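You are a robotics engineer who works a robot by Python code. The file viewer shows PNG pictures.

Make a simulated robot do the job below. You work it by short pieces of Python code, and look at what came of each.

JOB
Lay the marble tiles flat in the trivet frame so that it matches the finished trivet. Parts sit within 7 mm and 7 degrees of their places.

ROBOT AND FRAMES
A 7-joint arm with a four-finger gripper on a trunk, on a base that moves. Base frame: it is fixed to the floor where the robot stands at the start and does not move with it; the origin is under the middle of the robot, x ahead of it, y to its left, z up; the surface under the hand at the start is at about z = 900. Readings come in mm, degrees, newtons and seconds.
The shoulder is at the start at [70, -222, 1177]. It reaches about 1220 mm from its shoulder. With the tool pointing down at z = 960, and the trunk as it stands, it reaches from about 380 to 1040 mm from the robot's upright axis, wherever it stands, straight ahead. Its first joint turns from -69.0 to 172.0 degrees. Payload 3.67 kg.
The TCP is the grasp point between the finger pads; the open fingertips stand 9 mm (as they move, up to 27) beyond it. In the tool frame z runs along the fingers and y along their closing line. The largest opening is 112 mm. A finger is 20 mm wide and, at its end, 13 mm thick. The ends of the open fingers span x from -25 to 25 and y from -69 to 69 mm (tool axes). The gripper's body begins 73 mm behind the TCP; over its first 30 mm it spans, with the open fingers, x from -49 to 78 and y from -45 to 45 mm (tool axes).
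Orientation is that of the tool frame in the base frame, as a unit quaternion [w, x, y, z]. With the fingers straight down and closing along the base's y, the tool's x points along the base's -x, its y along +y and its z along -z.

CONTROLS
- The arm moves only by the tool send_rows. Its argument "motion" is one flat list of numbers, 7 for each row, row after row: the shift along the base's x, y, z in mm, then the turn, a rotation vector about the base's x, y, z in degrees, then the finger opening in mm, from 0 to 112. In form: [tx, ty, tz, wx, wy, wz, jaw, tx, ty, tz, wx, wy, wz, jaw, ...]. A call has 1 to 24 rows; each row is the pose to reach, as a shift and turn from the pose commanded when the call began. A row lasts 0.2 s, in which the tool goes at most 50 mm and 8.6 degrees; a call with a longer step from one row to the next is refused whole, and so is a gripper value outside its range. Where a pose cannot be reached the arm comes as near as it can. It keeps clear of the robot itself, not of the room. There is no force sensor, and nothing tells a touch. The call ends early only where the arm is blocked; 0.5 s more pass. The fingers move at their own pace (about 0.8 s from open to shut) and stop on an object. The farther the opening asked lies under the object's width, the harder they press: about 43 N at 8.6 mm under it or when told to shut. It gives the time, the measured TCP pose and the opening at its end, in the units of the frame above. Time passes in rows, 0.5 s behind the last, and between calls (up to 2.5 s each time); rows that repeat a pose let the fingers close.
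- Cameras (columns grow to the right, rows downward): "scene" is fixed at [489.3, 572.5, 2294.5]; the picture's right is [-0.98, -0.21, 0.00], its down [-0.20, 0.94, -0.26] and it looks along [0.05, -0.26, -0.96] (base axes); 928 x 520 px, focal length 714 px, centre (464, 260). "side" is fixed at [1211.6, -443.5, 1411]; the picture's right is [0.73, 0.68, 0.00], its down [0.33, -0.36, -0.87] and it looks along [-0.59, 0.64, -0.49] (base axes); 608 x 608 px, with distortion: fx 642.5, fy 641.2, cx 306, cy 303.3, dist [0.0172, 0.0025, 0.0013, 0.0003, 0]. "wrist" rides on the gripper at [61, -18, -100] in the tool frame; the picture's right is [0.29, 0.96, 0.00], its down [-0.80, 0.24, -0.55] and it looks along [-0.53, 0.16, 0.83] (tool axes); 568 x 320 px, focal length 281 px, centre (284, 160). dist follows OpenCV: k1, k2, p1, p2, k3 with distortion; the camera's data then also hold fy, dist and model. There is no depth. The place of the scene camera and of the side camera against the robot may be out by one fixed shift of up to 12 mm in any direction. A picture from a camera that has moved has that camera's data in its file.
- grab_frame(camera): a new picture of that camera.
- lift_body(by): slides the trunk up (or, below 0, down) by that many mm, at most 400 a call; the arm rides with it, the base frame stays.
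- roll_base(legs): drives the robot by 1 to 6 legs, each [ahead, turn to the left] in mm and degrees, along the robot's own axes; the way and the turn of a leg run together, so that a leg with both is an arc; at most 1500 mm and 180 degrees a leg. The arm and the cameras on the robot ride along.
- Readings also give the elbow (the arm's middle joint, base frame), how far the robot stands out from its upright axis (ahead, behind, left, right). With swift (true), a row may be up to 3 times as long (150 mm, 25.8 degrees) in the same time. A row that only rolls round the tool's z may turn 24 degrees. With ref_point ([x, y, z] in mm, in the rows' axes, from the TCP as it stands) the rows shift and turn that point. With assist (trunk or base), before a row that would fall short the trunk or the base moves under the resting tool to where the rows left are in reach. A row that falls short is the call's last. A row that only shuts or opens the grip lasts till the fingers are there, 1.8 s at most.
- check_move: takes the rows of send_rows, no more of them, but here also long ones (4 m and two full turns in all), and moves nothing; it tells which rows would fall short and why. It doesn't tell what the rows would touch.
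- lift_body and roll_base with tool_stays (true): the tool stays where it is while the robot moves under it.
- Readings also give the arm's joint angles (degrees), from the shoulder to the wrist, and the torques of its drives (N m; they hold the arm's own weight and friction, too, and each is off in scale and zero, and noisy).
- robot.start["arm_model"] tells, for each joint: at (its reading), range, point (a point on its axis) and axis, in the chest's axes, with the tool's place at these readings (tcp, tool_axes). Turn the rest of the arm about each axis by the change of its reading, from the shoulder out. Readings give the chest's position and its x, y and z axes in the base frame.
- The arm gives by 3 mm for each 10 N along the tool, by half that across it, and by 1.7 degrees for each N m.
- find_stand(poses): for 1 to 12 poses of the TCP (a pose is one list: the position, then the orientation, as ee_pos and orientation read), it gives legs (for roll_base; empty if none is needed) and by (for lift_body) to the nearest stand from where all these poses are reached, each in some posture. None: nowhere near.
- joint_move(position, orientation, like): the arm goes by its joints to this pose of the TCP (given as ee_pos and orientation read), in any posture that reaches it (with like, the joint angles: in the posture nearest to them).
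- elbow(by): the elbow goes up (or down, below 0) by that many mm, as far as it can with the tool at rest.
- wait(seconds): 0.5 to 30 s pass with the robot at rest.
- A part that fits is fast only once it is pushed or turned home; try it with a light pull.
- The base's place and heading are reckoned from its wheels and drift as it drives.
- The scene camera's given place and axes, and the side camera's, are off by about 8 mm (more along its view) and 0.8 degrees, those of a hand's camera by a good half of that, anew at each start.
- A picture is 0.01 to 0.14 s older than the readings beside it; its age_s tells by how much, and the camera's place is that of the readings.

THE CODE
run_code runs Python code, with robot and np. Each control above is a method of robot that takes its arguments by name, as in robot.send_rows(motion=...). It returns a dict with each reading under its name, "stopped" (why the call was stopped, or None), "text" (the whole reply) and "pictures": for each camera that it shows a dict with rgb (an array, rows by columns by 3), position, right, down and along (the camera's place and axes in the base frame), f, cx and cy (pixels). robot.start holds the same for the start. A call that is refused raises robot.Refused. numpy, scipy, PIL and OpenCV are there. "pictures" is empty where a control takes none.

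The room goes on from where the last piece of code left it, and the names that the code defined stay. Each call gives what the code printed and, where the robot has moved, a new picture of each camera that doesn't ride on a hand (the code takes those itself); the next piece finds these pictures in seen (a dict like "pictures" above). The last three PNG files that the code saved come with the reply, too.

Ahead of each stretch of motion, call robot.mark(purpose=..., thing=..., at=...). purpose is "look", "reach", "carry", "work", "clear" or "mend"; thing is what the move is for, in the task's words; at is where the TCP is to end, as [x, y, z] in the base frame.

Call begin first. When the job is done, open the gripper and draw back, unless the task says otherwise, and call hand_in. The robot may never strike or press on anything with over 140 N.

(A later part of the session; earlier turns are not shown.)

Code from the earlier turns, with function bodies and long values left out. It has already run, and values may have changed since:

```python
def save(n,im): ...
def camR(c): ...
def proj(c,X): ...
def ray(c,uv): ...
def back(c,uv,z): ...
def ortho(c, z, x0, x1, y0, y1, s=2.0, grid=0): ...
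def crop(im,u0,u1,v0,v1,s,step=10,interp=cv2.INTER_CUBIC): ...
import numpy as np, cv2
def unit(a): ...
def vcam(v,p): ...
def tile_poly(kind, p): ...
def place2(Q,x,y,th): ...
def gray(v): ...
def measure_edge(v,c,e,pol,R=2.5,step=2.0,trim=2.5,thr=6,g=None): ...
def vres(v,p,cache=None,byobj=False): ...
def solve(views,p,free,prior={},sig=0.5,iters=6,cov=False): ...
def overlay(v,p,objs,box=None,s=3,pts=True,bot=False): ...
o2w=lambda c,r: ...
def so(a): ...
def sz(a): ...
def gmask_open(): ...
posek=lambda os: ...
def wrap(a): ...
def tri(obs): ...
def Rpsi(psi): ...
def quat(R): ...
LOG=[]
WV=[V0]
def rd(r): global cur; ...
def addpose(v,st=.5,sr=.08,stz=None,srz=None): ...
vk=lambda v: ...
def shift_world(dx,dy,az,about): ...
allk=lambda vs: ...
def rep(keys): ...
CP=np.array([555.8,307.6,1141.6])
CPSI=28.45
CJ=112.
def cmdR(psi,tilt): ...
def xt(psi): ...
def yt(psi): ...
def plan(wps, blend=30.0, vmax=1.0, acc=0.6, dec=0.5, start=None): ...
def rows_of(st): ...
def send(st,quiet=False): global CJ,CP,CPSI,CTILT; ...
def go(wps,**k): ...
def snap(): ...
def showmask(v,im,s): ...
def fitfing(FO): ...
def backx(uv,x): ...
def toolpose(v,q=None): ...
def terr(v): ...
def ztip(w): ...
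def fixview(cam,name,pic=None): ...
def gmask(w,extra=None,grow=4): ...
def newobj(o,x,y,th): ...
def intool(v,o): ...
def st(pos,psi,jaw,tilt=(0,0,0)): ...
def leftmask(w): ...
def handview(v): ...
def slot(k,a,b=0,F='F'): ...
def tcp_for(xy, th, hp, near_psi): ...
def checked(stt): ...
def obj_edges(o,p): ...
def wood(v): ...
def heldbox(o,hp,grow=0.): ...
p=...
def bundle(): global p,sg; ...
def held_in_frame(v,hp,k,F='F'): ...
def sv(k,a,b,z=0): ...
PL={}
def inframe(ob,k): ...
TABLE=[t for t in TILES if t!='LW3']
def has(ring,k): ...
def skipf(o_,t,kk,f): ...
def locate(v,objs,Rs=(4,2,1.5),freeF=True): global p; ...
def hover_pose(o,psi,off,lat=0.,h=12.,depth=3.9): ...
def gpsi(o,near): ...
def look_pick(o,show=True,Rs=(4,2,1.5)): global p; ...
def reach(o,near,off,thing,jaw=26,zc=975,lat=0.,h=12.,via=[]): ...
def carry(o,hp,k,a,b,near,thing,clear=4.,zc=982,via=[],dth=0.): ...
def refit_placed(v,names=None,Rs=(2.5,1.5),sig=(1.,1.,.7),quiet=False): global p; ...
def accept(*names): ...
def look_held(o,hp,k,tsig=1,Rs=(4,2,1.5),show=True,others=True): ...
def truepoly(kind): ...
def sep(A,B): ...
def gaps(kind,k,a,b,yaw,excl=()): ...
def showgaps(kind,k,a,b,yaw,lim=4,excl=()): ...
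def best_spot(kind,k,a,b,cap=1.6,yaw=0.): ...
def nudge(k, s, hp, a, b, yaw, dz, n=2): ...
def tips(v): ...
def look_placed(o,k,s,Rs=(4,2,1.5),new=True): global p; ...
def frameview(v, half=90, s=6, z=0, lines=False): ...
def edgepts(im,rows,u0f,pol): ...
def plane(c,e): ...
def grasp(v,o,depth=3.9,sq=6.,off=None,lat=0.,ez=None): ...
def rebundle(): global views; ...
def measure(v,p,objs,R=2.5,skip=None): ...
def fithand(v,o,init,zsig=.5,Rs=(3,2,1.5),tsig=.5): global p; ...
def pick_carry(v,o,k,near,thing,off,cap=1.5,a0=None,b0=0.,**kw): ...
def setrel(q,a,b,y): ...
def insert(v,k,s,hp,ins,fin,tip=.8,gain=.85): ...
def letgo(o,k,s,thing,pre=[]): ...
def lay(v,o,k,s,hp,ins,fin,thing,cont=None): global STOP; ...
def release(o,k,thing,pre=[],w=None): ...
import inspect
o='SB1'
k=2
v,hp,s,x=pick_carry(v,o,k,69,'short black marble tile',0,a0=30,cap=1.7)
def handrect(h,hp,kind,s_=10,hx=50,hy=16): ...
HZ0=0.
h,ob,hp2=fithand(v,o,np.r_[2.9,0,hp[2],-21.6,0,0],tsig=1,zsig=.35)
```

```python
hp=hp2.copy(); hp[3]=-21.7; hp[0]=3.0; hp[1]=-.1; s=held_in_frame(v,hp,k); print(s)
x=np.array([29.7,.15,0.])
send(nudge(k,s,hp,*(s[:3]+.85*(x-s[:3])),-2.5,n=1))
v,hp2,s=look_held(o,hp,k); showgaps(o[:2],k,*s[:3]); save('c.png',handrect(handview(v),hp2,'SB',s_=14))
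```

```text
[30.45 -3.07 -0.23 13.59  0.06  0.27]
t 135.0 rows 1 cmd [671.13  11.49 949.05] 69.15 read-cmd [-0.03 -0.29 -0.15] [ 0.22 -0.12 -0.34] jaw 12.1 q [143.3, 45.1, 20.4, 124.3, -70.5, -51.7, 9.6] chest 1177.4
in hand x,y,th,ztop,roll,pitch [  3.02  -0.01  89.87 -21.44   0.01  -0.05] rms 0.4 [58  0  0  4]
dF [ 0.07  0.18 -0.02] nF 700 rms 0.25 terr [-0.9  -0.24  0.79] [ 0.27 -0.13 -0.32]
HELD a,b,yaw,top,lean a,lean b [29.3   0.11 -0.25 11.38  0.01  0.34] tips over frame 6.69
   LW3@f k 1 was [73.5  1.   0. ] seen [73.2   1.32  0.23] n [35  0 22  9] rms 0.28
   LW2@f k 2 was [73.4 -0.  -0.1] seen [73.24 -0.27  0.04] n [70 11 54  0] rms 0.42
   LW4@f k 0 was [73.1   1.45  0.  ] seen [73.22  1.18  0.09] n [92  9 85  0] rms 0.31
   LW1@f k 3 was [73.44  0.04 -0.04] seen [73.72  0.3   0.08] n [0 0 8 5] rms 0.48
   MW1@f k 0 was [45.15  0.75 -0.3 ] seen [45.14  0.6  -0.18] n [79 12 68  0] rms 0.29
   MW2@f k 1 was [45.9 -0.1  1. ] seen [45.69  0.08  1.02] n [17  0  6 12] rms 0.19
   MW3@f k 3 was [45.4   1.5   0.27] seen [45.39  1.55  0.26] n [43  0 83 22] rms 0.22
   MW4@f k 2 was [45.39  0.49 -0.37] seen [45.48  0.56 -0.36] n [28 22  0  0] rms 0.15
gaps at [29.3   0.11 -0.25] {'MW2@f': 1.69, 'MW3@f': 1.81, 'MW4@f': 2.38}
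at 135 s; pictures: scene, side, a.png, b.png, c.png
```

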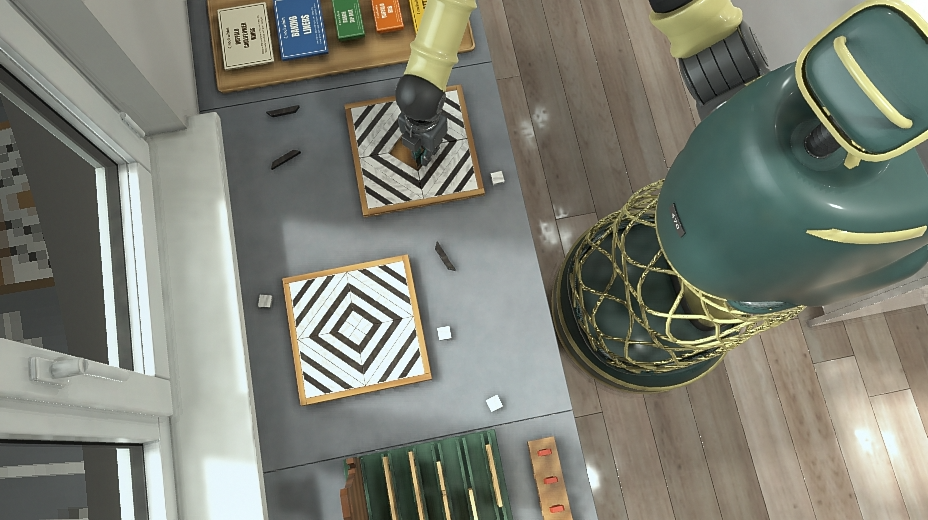

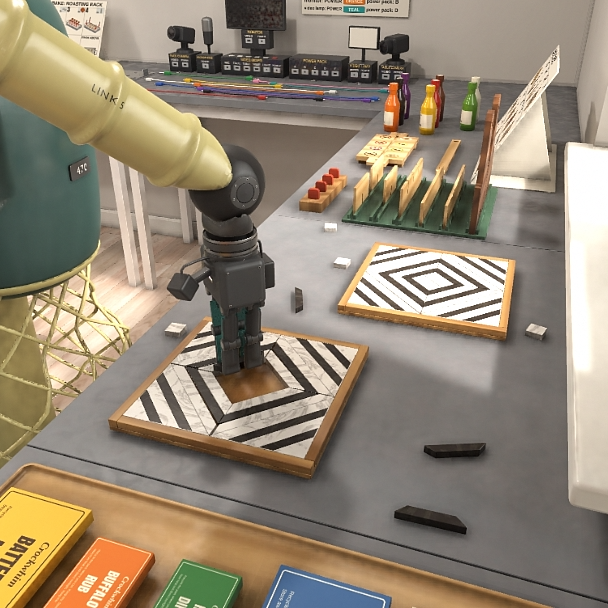

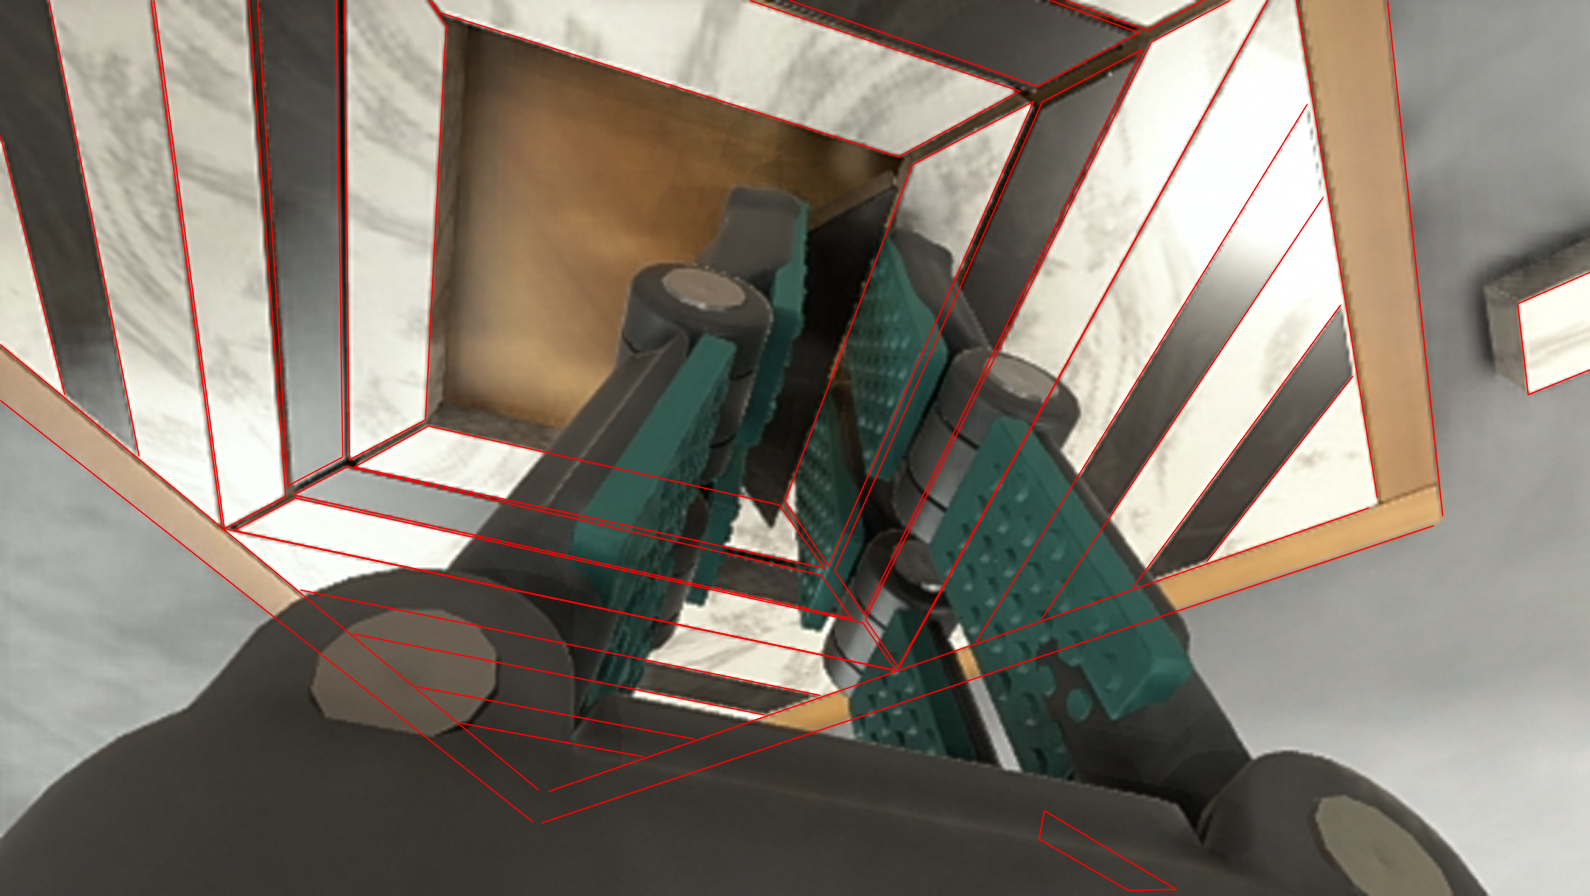

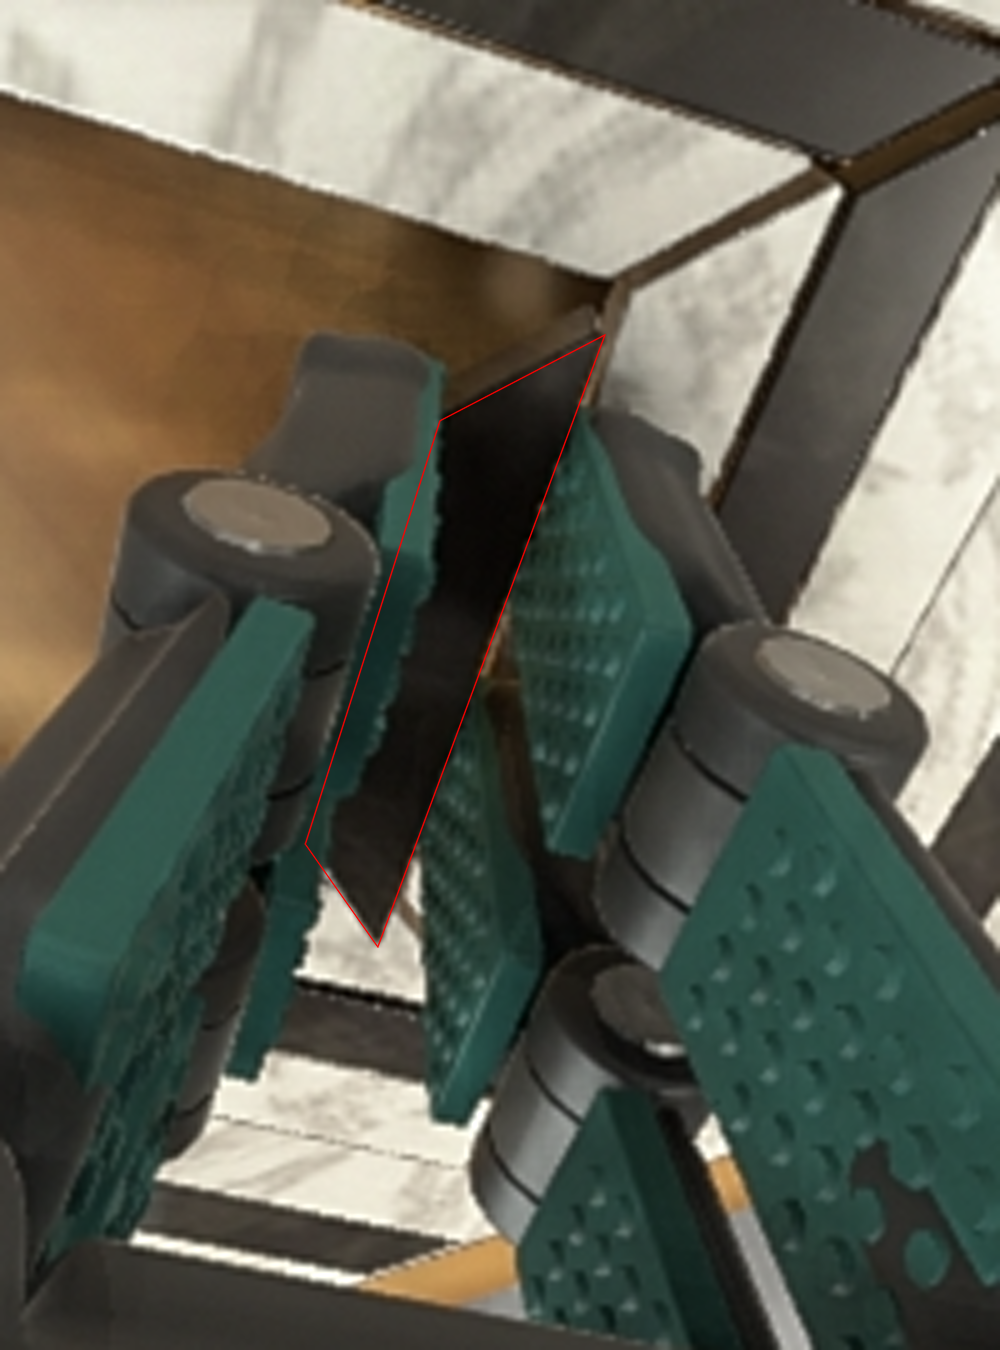

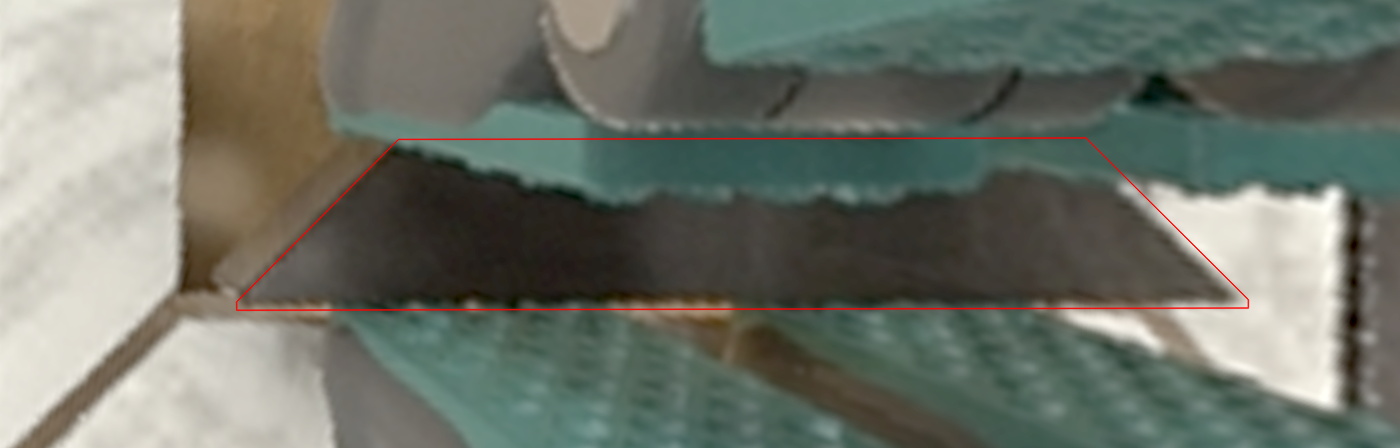

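```python
hp=hp2
v=lay(v,o,k,s,hp,ins=(29.6,.11,-.25),fin=(33.6,.1,0),thing='short black marble tile')
save('c.png',frameview(v,half=65,s=8,lines=True))
```

```text
t 136.2 rows 4 cmd [667.13  13.03 943.16] 69.4 read-cmd [ 0.57 -0.43  2.04] [-0.03 -0.16 -0.02] jaw 12.1 q [142.9, 44.8, 20.3, 124.7, -71.0, -51.1, 9.7] chest 1177.4
in hand x,y,th,ztop,roll,pitch [  4.2   -0.02  89.86 -21.16   0.01  -0.08] rms 0.34 [61  0  0  3]
dF [ 0.06  0.22 -0.01] nF 637 rms 0.25 terr [-0.53 -1.26  1.67] [ 0.16 -0.08 -0.02]
HELD a,b,yaw,top,lean a,lean b [32.91 -0.21  0.28  6.65  0.01  0.25] tips over frame 1.68
t 138.0 rows 3 cmd [667.13  13.03 955.16] 69.4 read-cmd [0.07 0.17 0.54] [ 0.    0.   -0.02] jaw 25.7 q [144.0, 44.9, 20.5, 124.6, -69.6, -52.1, 8.9] chest 1177.4
dF [ 0.02  0.19 -0.01] nF 687 rms 0.24 terr [-0.55 -0.44  0.96] [ 0.19  0.05 -0.  ]
   LW3@f k 1 was [73.5  1.   0. ] seen [73.21  1.42  0.17] n [47  0 37  9] rms 0.23
   LW2@f k 2 was [73.4 -0.  -0.1] seen [73.2  -0.3  -0.06] n [63  8 44  0] rms 0.46
   LW4@f k 0 was [73.1   1.45  0.  ] seen [73.24  1.27  0.14] n [87  9 81  0] rms 0.26
   MW1@f k 0 was [45.15  0.75 -0.3 ] seen [45.08  0.66 -0.22] n [74 12 66  0] rms 0.27
   MW2@f k 1 was [45.9 -0.1  1. ] seen [45.87 -0.15  1.06] n [27 11 11 12] rms 0.13
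   MW3@f k 3 was [45.4   1.5   0.27] seen [45.38  1.72  0.27] n [36  0 73 21] rms 0.19
   MW4@f k 2 was [45.39  0.49 -0.37] seen [44.21  1.07  0.17] n [ 8 20 60 11] rms 0.23
gaps at [32.91 -0.21  0.28] {'MW2@f': 2.21, 'MW3@f': 3.32, 'MW4@f': -1.57}
at 138 s; pictures: scene, side, a.png, b.png, c.png
```

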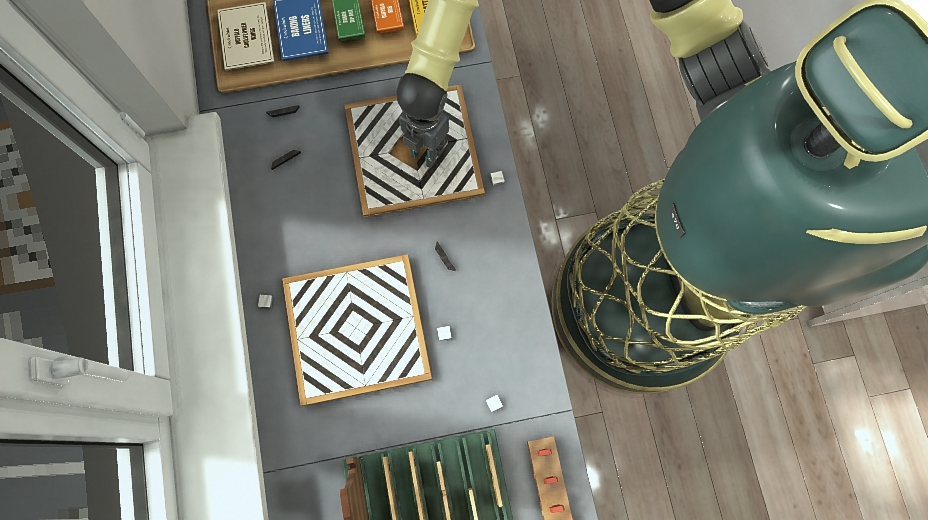

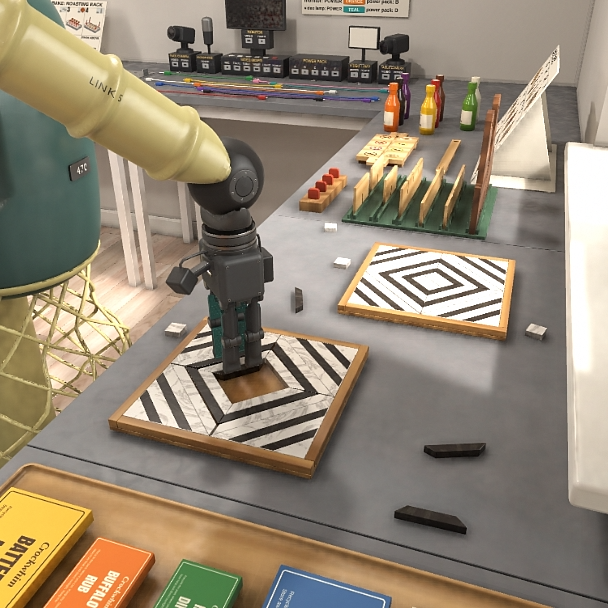

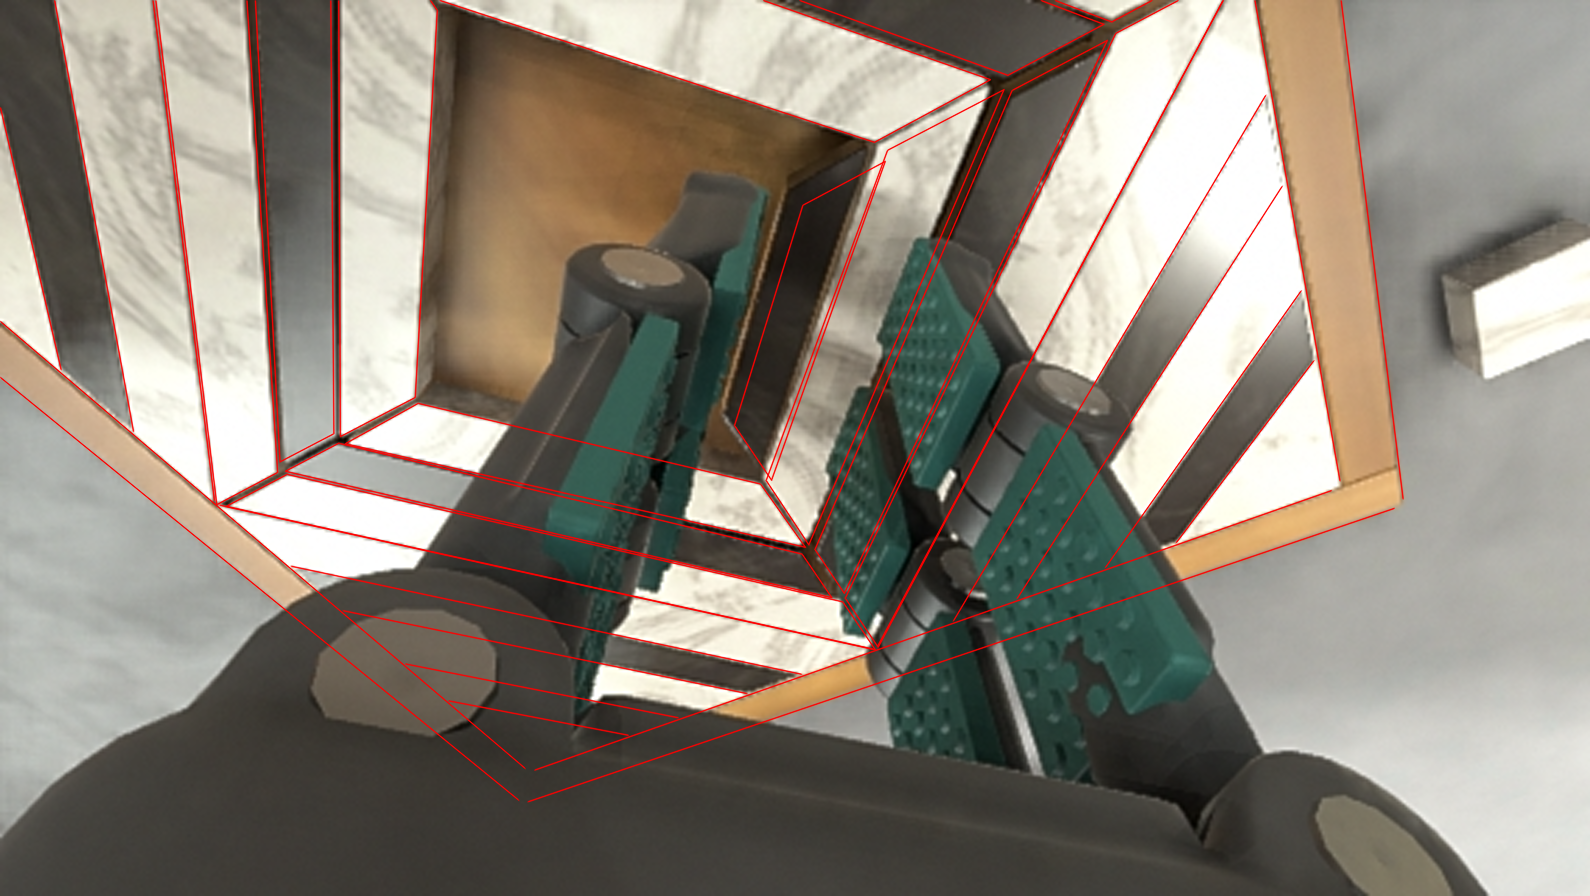

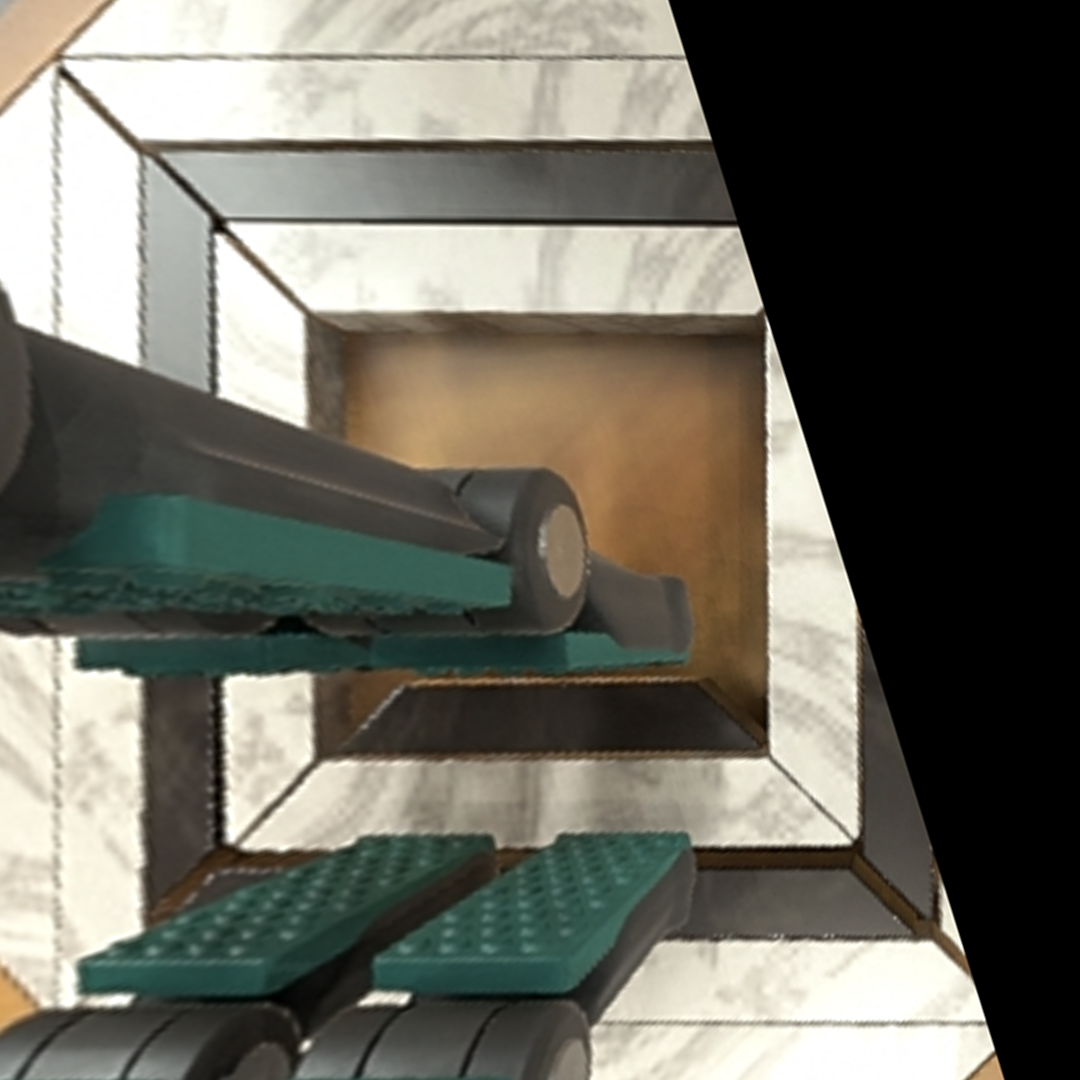

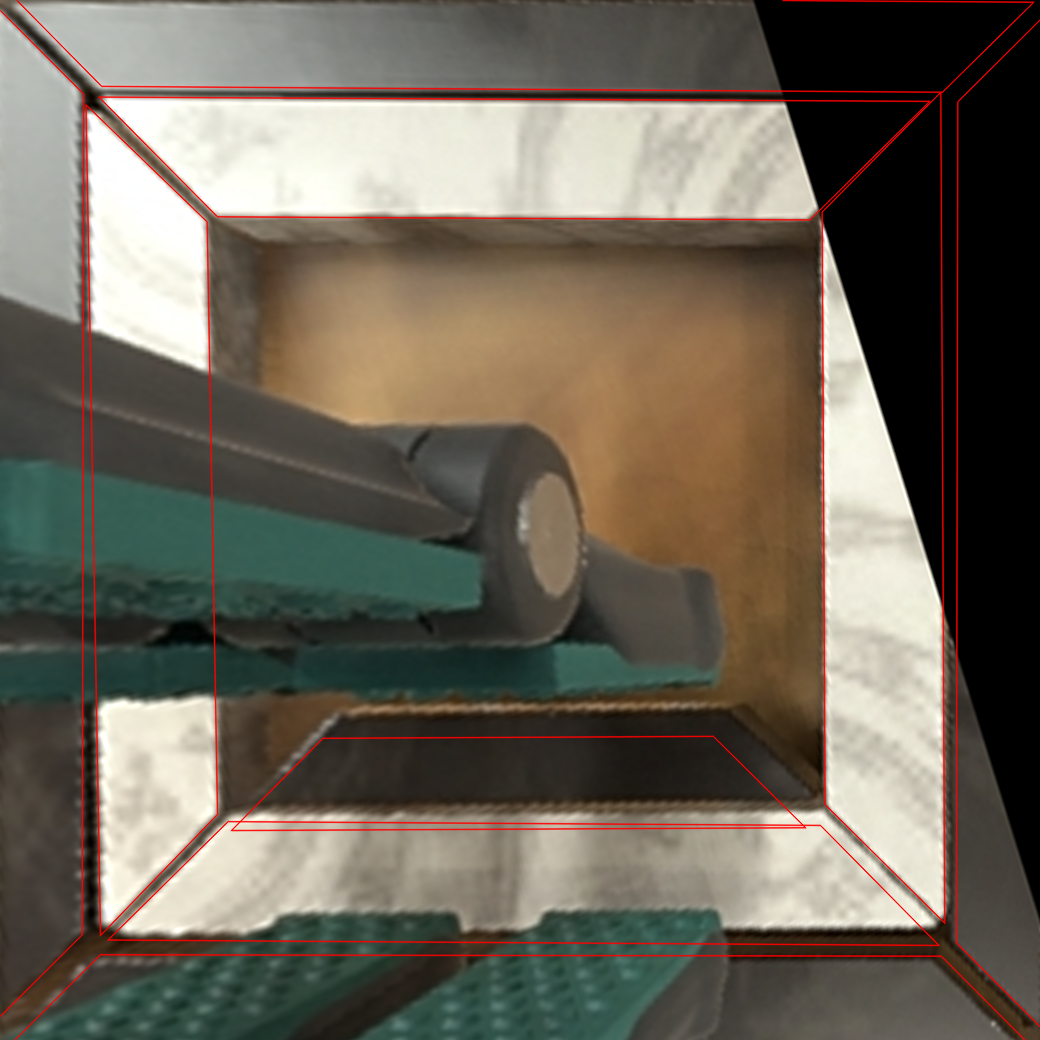

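```python
vb=WV[-2]; print(vb['name'],vb['jaw'])
save('a.png',frameview(vb,half=65,s=8,lines=False)); save('b.png',handrect(handview(vb),hp,'SB',s_=14,hy=30))
save('c.png',np.hstack([crop(WV[i]['c']['rgb'],240,400,10,210,4) for i in (-3,-2,-1)]))
for L in LOG[-4:]: print({k_:L[k_] for k_ in L if k_ in('t','ee_pos','gripper_width','joint torques','cmd') or 'torq' in k_})
```

```text
w62 12.1
{'t': 134.5, 'ee_pos': [671.5, 14.3, 951.1], 'gripper_width': 12.1, 'joint torques': [34.31, -18.72, 8.63, -5.64, 0.96, -0.05, 0.3], 'cmd': array([671.51,  14.27, 951.55,  68.96,   5.78,   0.  ,   0.  ,   0.  ])}
{'t': 135.0, 'ee_pos': [671.1, 11.2, 948.9], 'gripper_width': 12.1, 'joint torques': [33.56, -20.82, 9.18, -5.47, 0.72, -0.17, 0.36], 'cmd': array([671.13,  11.49, 949.05,  69.15,   5.78,   0.  ,   0.  ,   0.  ])}
{'t': 136.2, 'ee_pos': [667.7, 12.6, 945.2], 'gripper_width': 12.1, 'joint torques': [31.77, -19.75, 6.87, -4.48, 0.94, 0.26, 0.58], 'cmd': array([667.13,  13.03, 943.16,  69.4 ,   5.78,   0.  ,   0.  ,   0.  ])}
{'t': 138.0, 'ee_pos': [667.2, 13.2, 955.7], 'gripper_width': 25.7, 'joint torques': [31.43, -20.29, 8.52, -4.65, 0.7, 0.09, 0.21], 'cmd': array([667.13,  13.03, 955.16,  69.4 ,  25.1 ,   0.  ,   0.  ,   0.  ])}
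at 138 s; pictures: a.png, b.png, c.png
```

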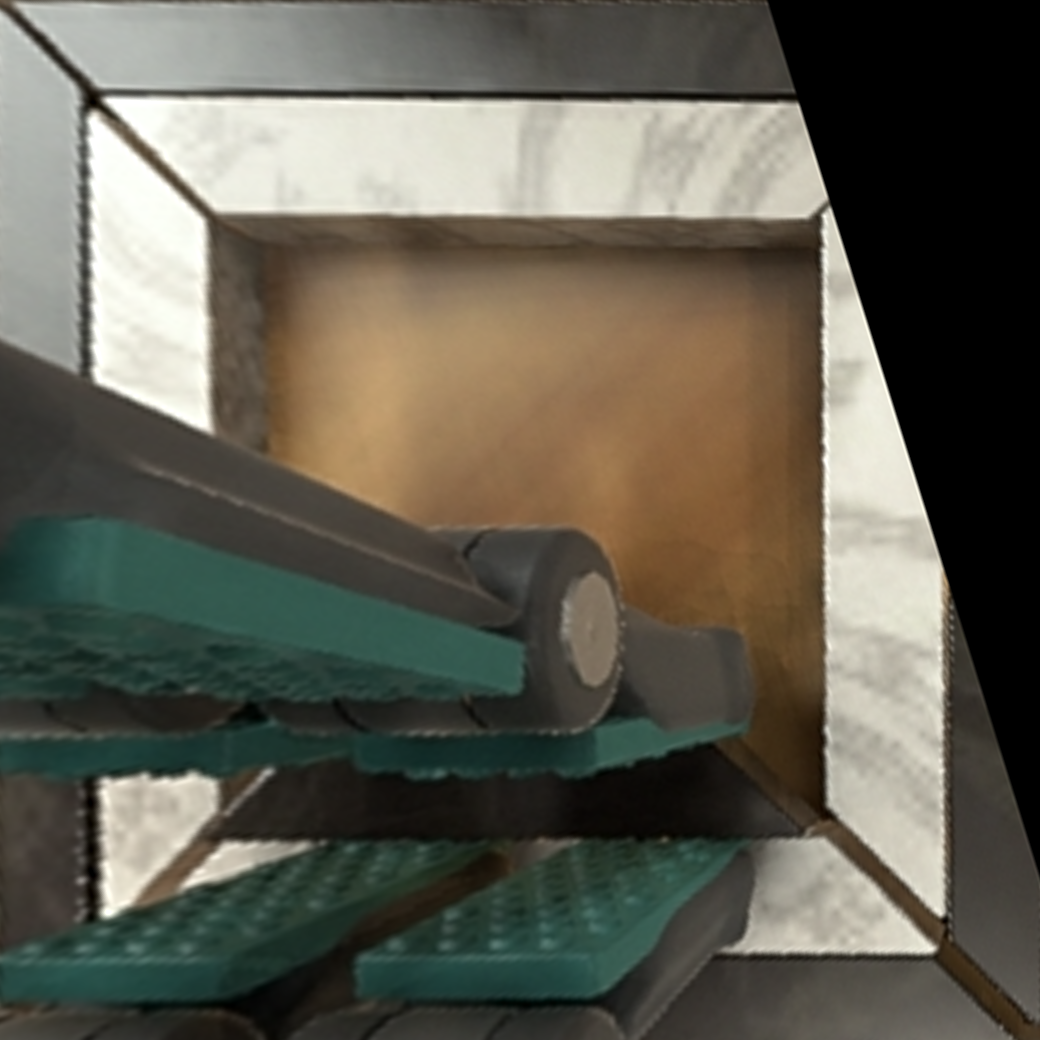

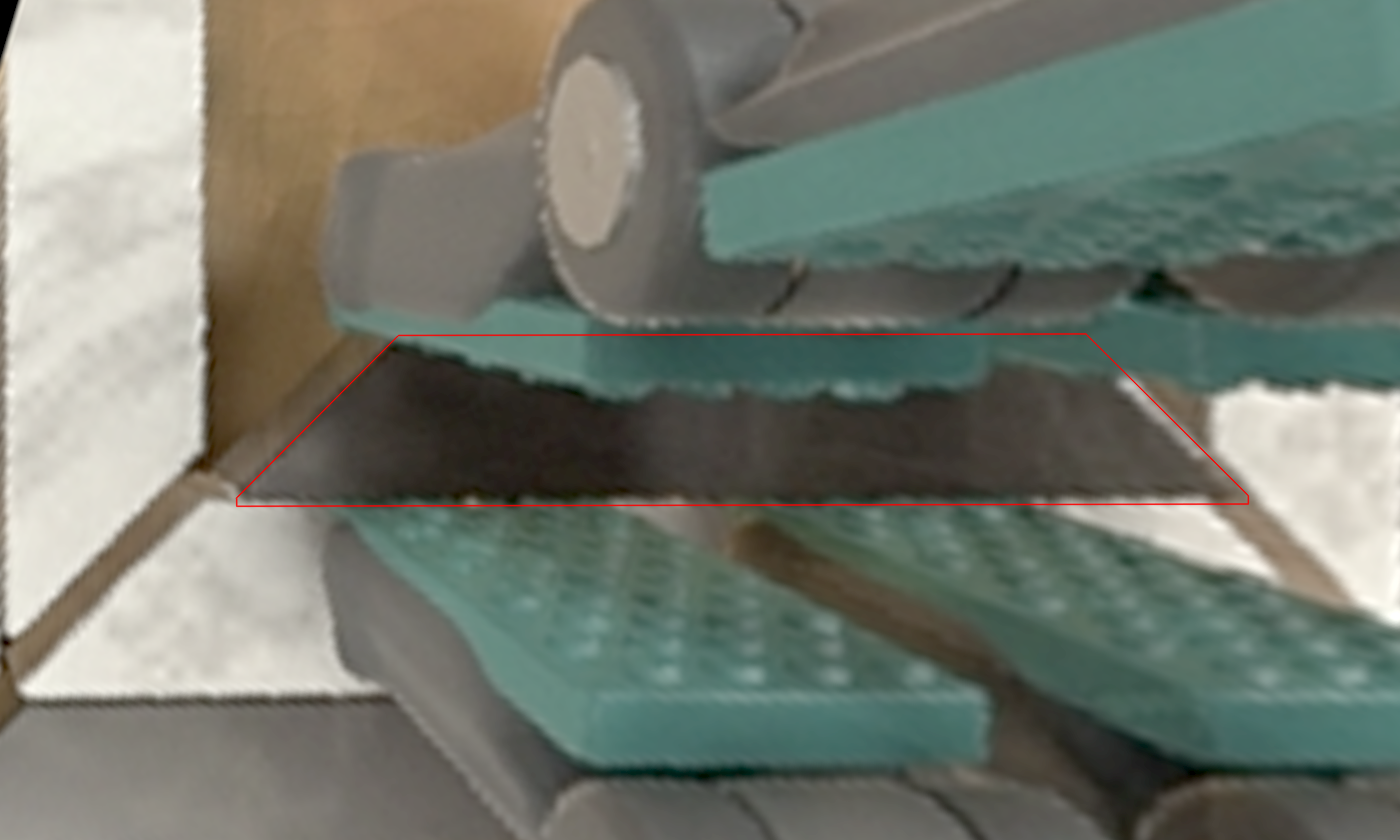

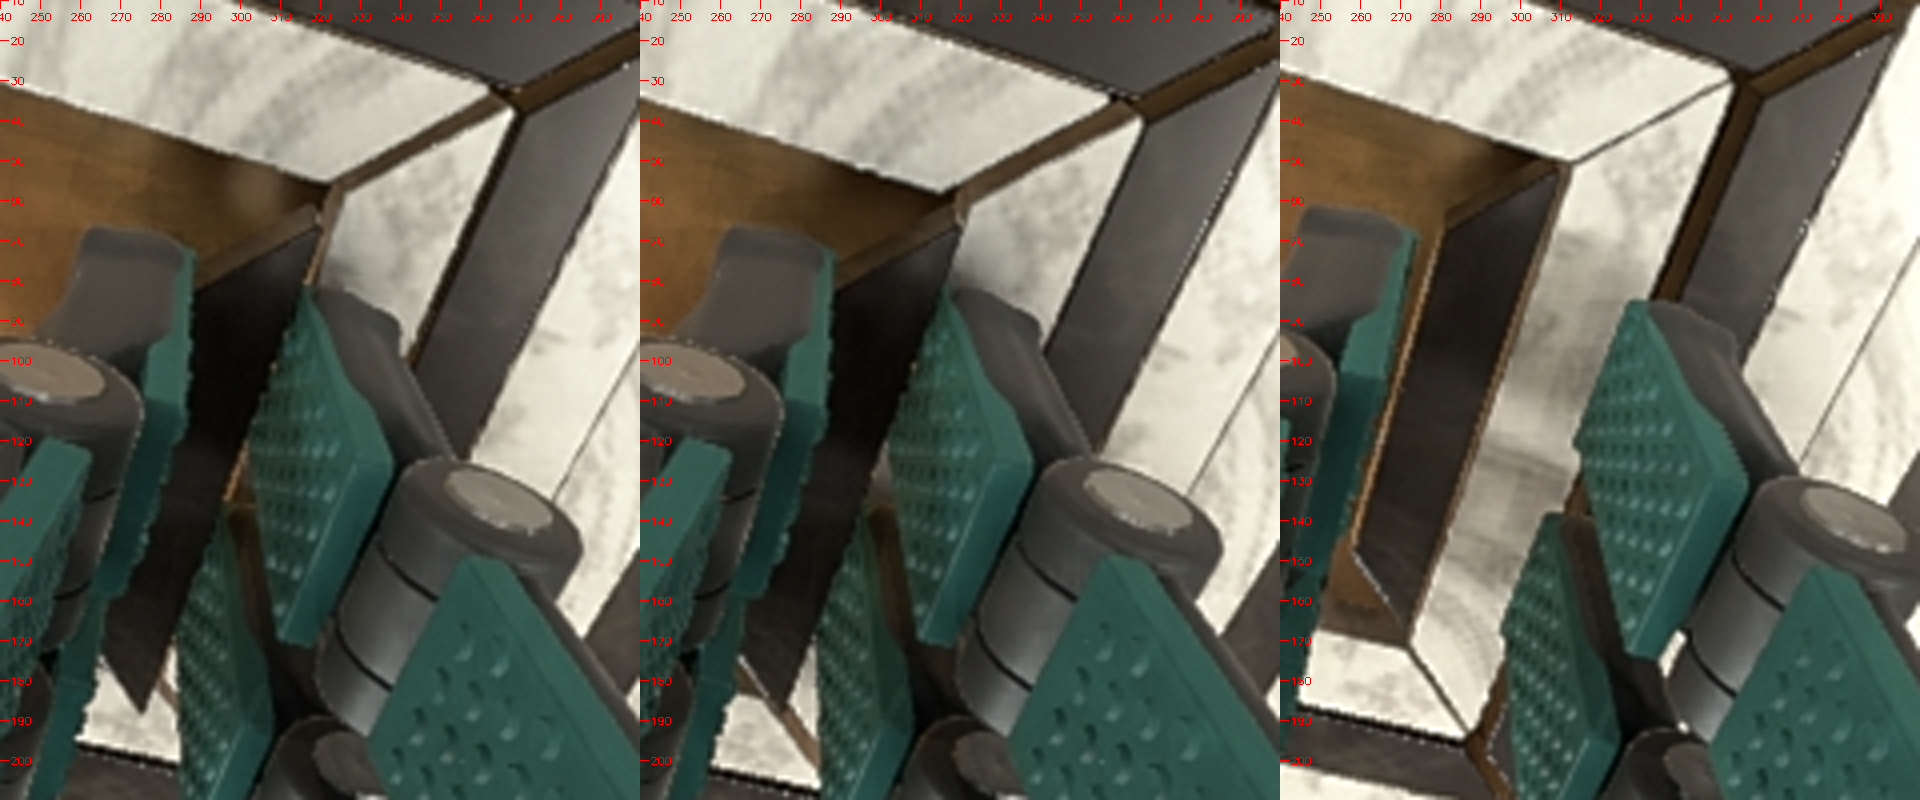

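```python
setrel('SB1@f',29.7,1.4,.3); setrel('MW4@f',44.2,1.0,.15); print(inframe('SB1@f',2))
def tipAB(v):
    P,R=toolpose(v); X=P+R@np.array([0,0,ztip(v['jaw'])]); d=X[:2]-[p['F.x'],p['F.y']]; yv=R[:,1]
    return np.array([d@unit(p['F.th']),d@unit(p['F.th']+90),wrap(np.degrees(np.arctan2(yv[1],yv[0]))-90-p['F.th']),X[2]-p['zt']-p['hF']])
def look_frame():
    v=snap(); v['mask']=gmask(v['jaw'],grow=2); dF=locate(v,['F']+TABLE,(4,2,1.5)); r=vres(v,p,byobj=True)
    print('dF',dF,'nF',len(r['F']),'rms',round(np.std(r['F']),2),'terr',*terr(v),'tips A,B,yaw,z',tipAB(v),'jaw',v['jaw'])
    refit_placed(v,[q for q in PL if q[:2] in('MW','SB','SQ')]); save('a.png',overlay(v,p,['F']+list(PL),None,2.8,pts=False)); save('b.png',frameview(v,half=65,s=8)); return v
t0=tipAB(v); print(t0)
T=CP+sv(0,6.5-t0[0],-.8-t0[1],-5-t0[3]); ps=CPSI-(t0[2]-90)
robot.mark(purpose='mend',thing='short black marble tile',at=[float(a) for a in T+sv(0,-7.5,0)])
send(checked(plan([(np.r_[T[:2],CP[2]-4],ps,CJ),(T,ps,CJ)],blend=8,vmax=.4,acc=.3,dec=.1)))
v=look_frame()
```

```text
[29.7  1.4  0.3]
[-33.27  -3.23  90.44  12.16]
t 139.5 rows 6 cmd [705.12   1.02 938.  ] 68.96 read-cmd [ 1.38  0.98 -0.8 ] [0.12 0.22 0.01] jaw 25.7 q [141.3, 46.1, 20.1, 120.1, -69.7, -52.3, 5.1] chest 1177.4
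dF [0.06 0.28 0.  ] nF 835 rms 0.25 terr [-0.69  0.05  0.85] [ 0.19  0.19 -0.02] tips A,B,yaw,z [ 6.14 -0.4  89.99 -5.1 ] jaw 25.7
   MW1@f k 0 was [45.15  0.75 -0.3 ] seen [45.02  1.52 -0.37] n [52  0 20 16] rms 0.46
   MW2@f k 1 was [45.9 -0.1  1. ] seen [45.86 -0.1   1.05] n [24  0 21  0] rms 0.08
   MW3@f k 3 was [45.4   1.5   0.27] seen [45.32  1.89  0.19] n [80 13 82 24] rms 0.35
   MW4@f k 2 was [44.2   1.    0.15] seen [43.74  0.35  0.53] n [43 24 22  0] rms 0.27
at 140 s; pictures: scene, side, a.png, b.png
```

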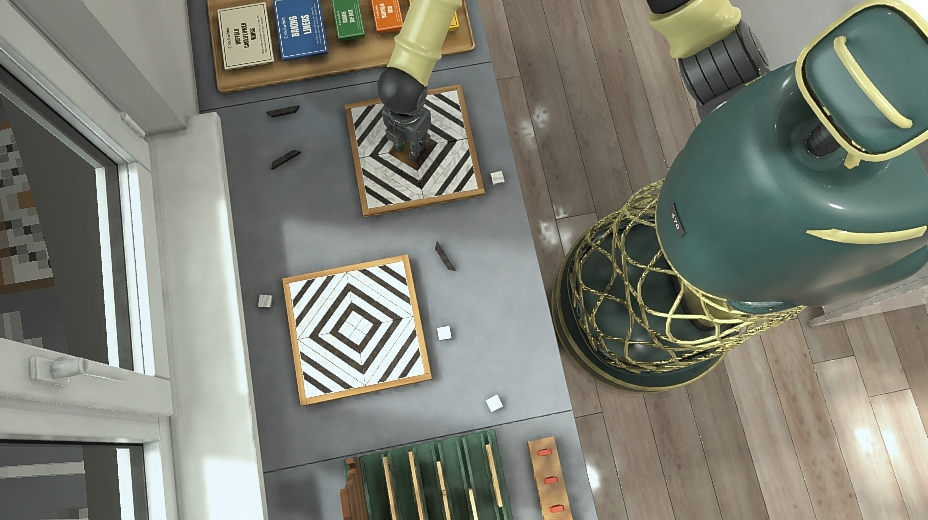

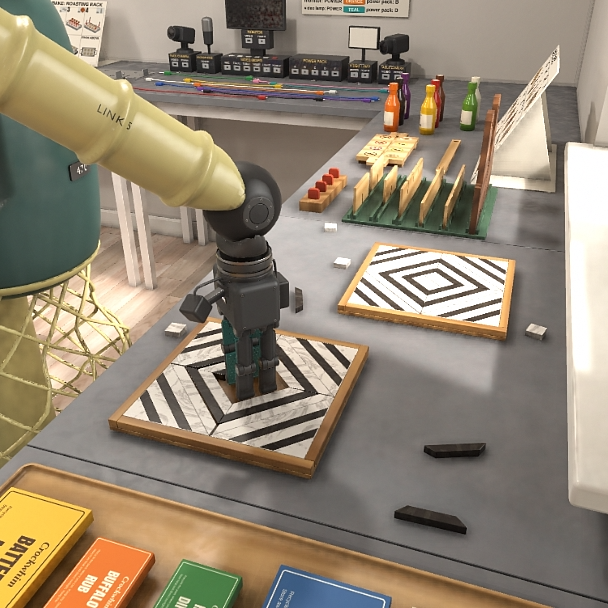

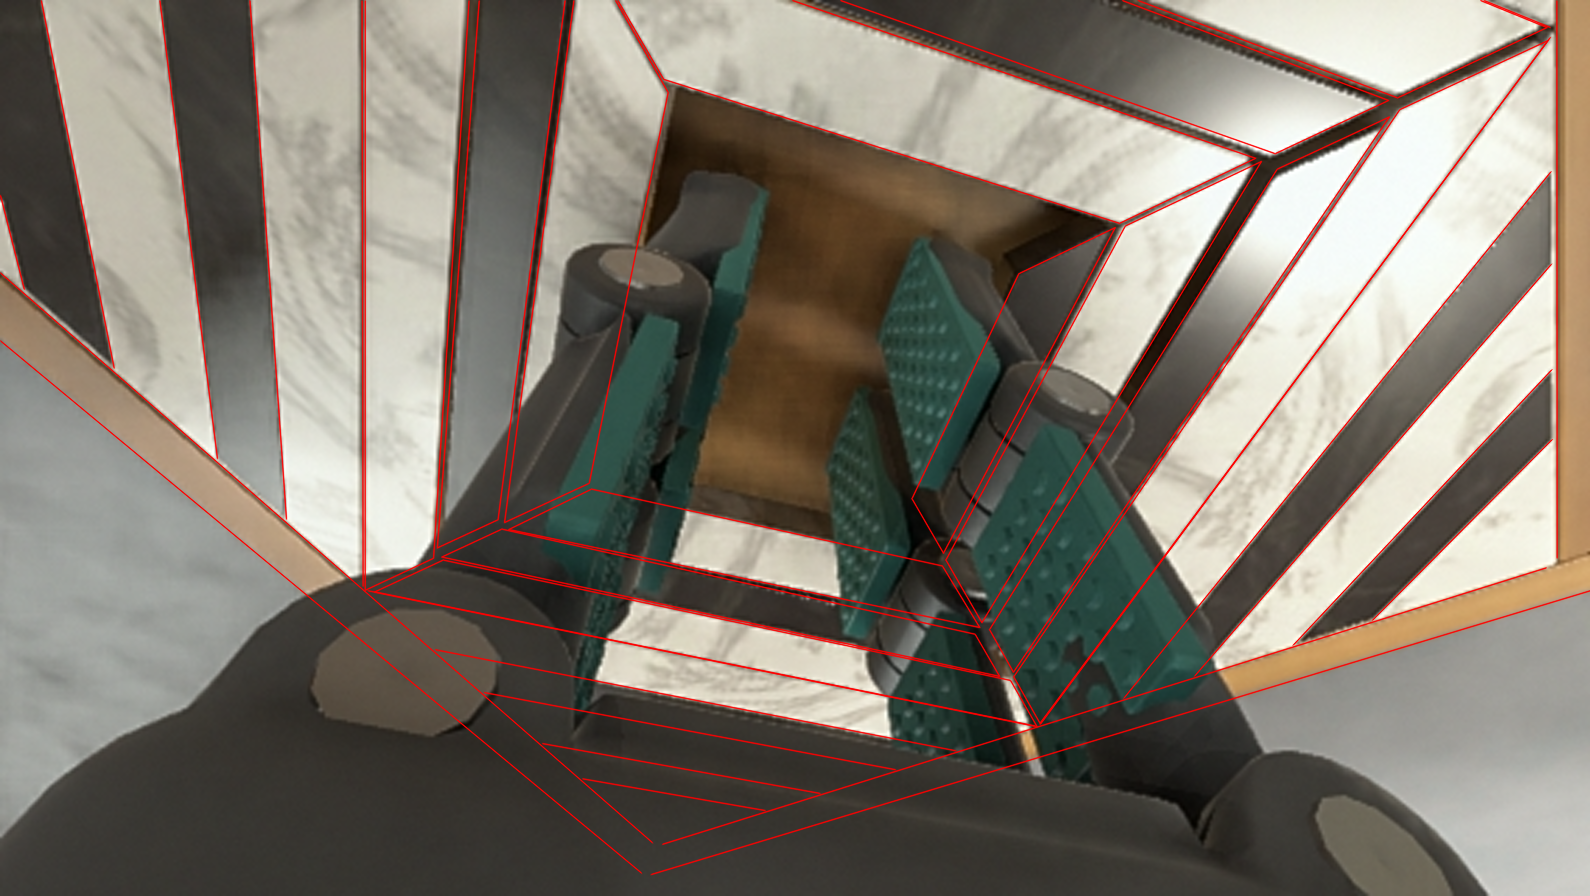

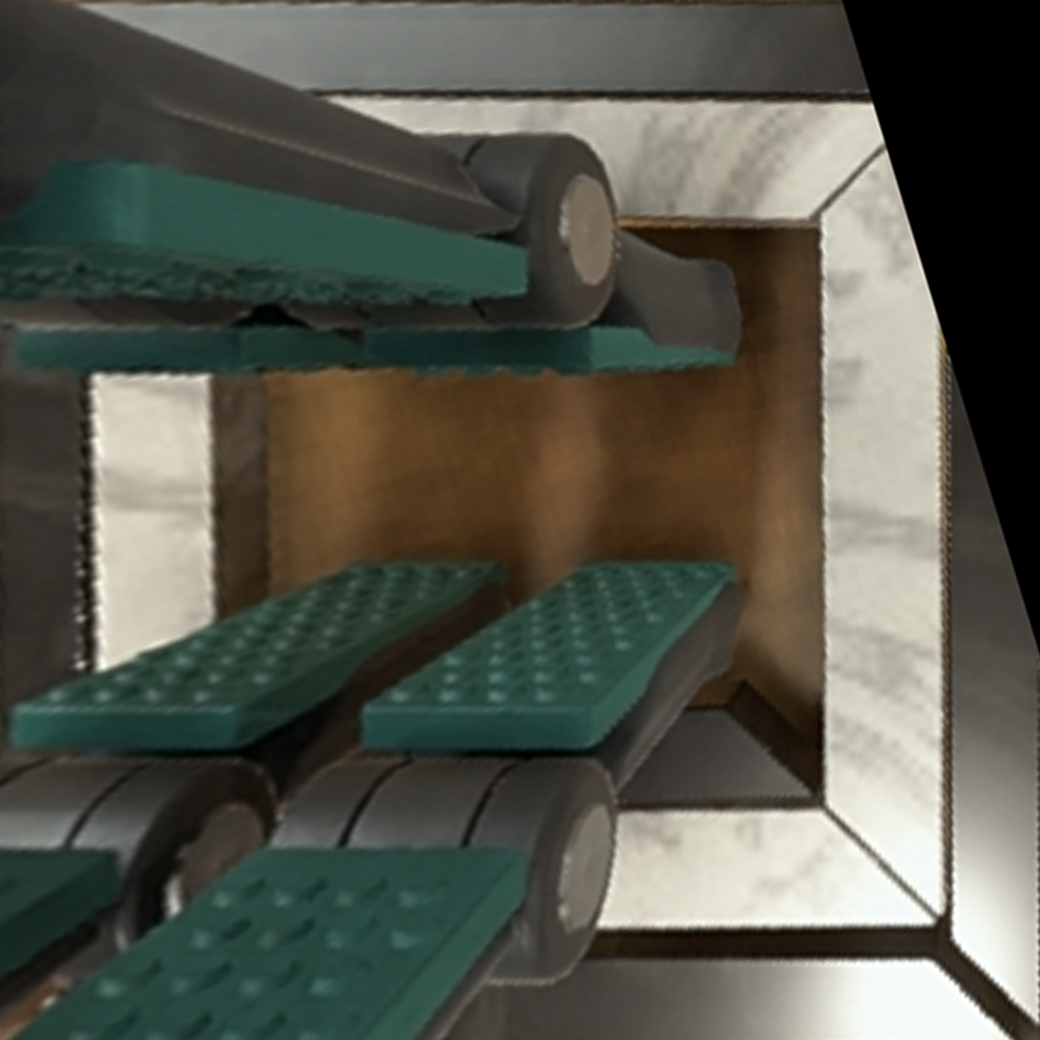

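```python
A0=CP.copy()
send([st(A0+sv(0,-d,0),CPSI,CJ) for d in (3.0,5.4,6.9)])
setrel('SB1@f',32.7,1.4,0); setrel('MW4@f',46.4,.7,0)
v=look_frame(); print(cur['joint torques'])
```

```text
t 140.5 rows 3 cmd [698.68   3.5  938.  ] 68.96 read-cmd [ 1.22 -0.3   1.2 ] [0.12 0.22 0.01] jaw 25.1 q [141.5, 45.8, 20.1, 120.8, -69.9, -51.9, 5.9] chest 1177.4
dF [ 0.23  0.06 -0.02] nF 784 rms 0.24 terr [-0.23 -0.43  0.78] [ 0.25  0.13 -0.04] tips A,B,yaw,z [-0.15 -0.65 89.97 -5.16] jaw 25.1
   MW1@f k 0 was [45.15  0.75 -0.3 ] seen [45.01  1.45 -0.36] n [61  0 24 14] rms 0.44
   MW2@f k 1 was [45.9 -0.1  1. ] seen [45.84 -0.1   1.05] n [25  0 21  0] rms 0.08
   MW3@f k 3 was [45.4   1.5   0.27] seen [45.36  1.67  0.15] n [74 11 84 24] rms 0.28
[34.72, -21.77, 8.28, -4.96, 0.71, -0.01, 0.46]
at 141 s; pictures: scene, side, a.png, b.png
```

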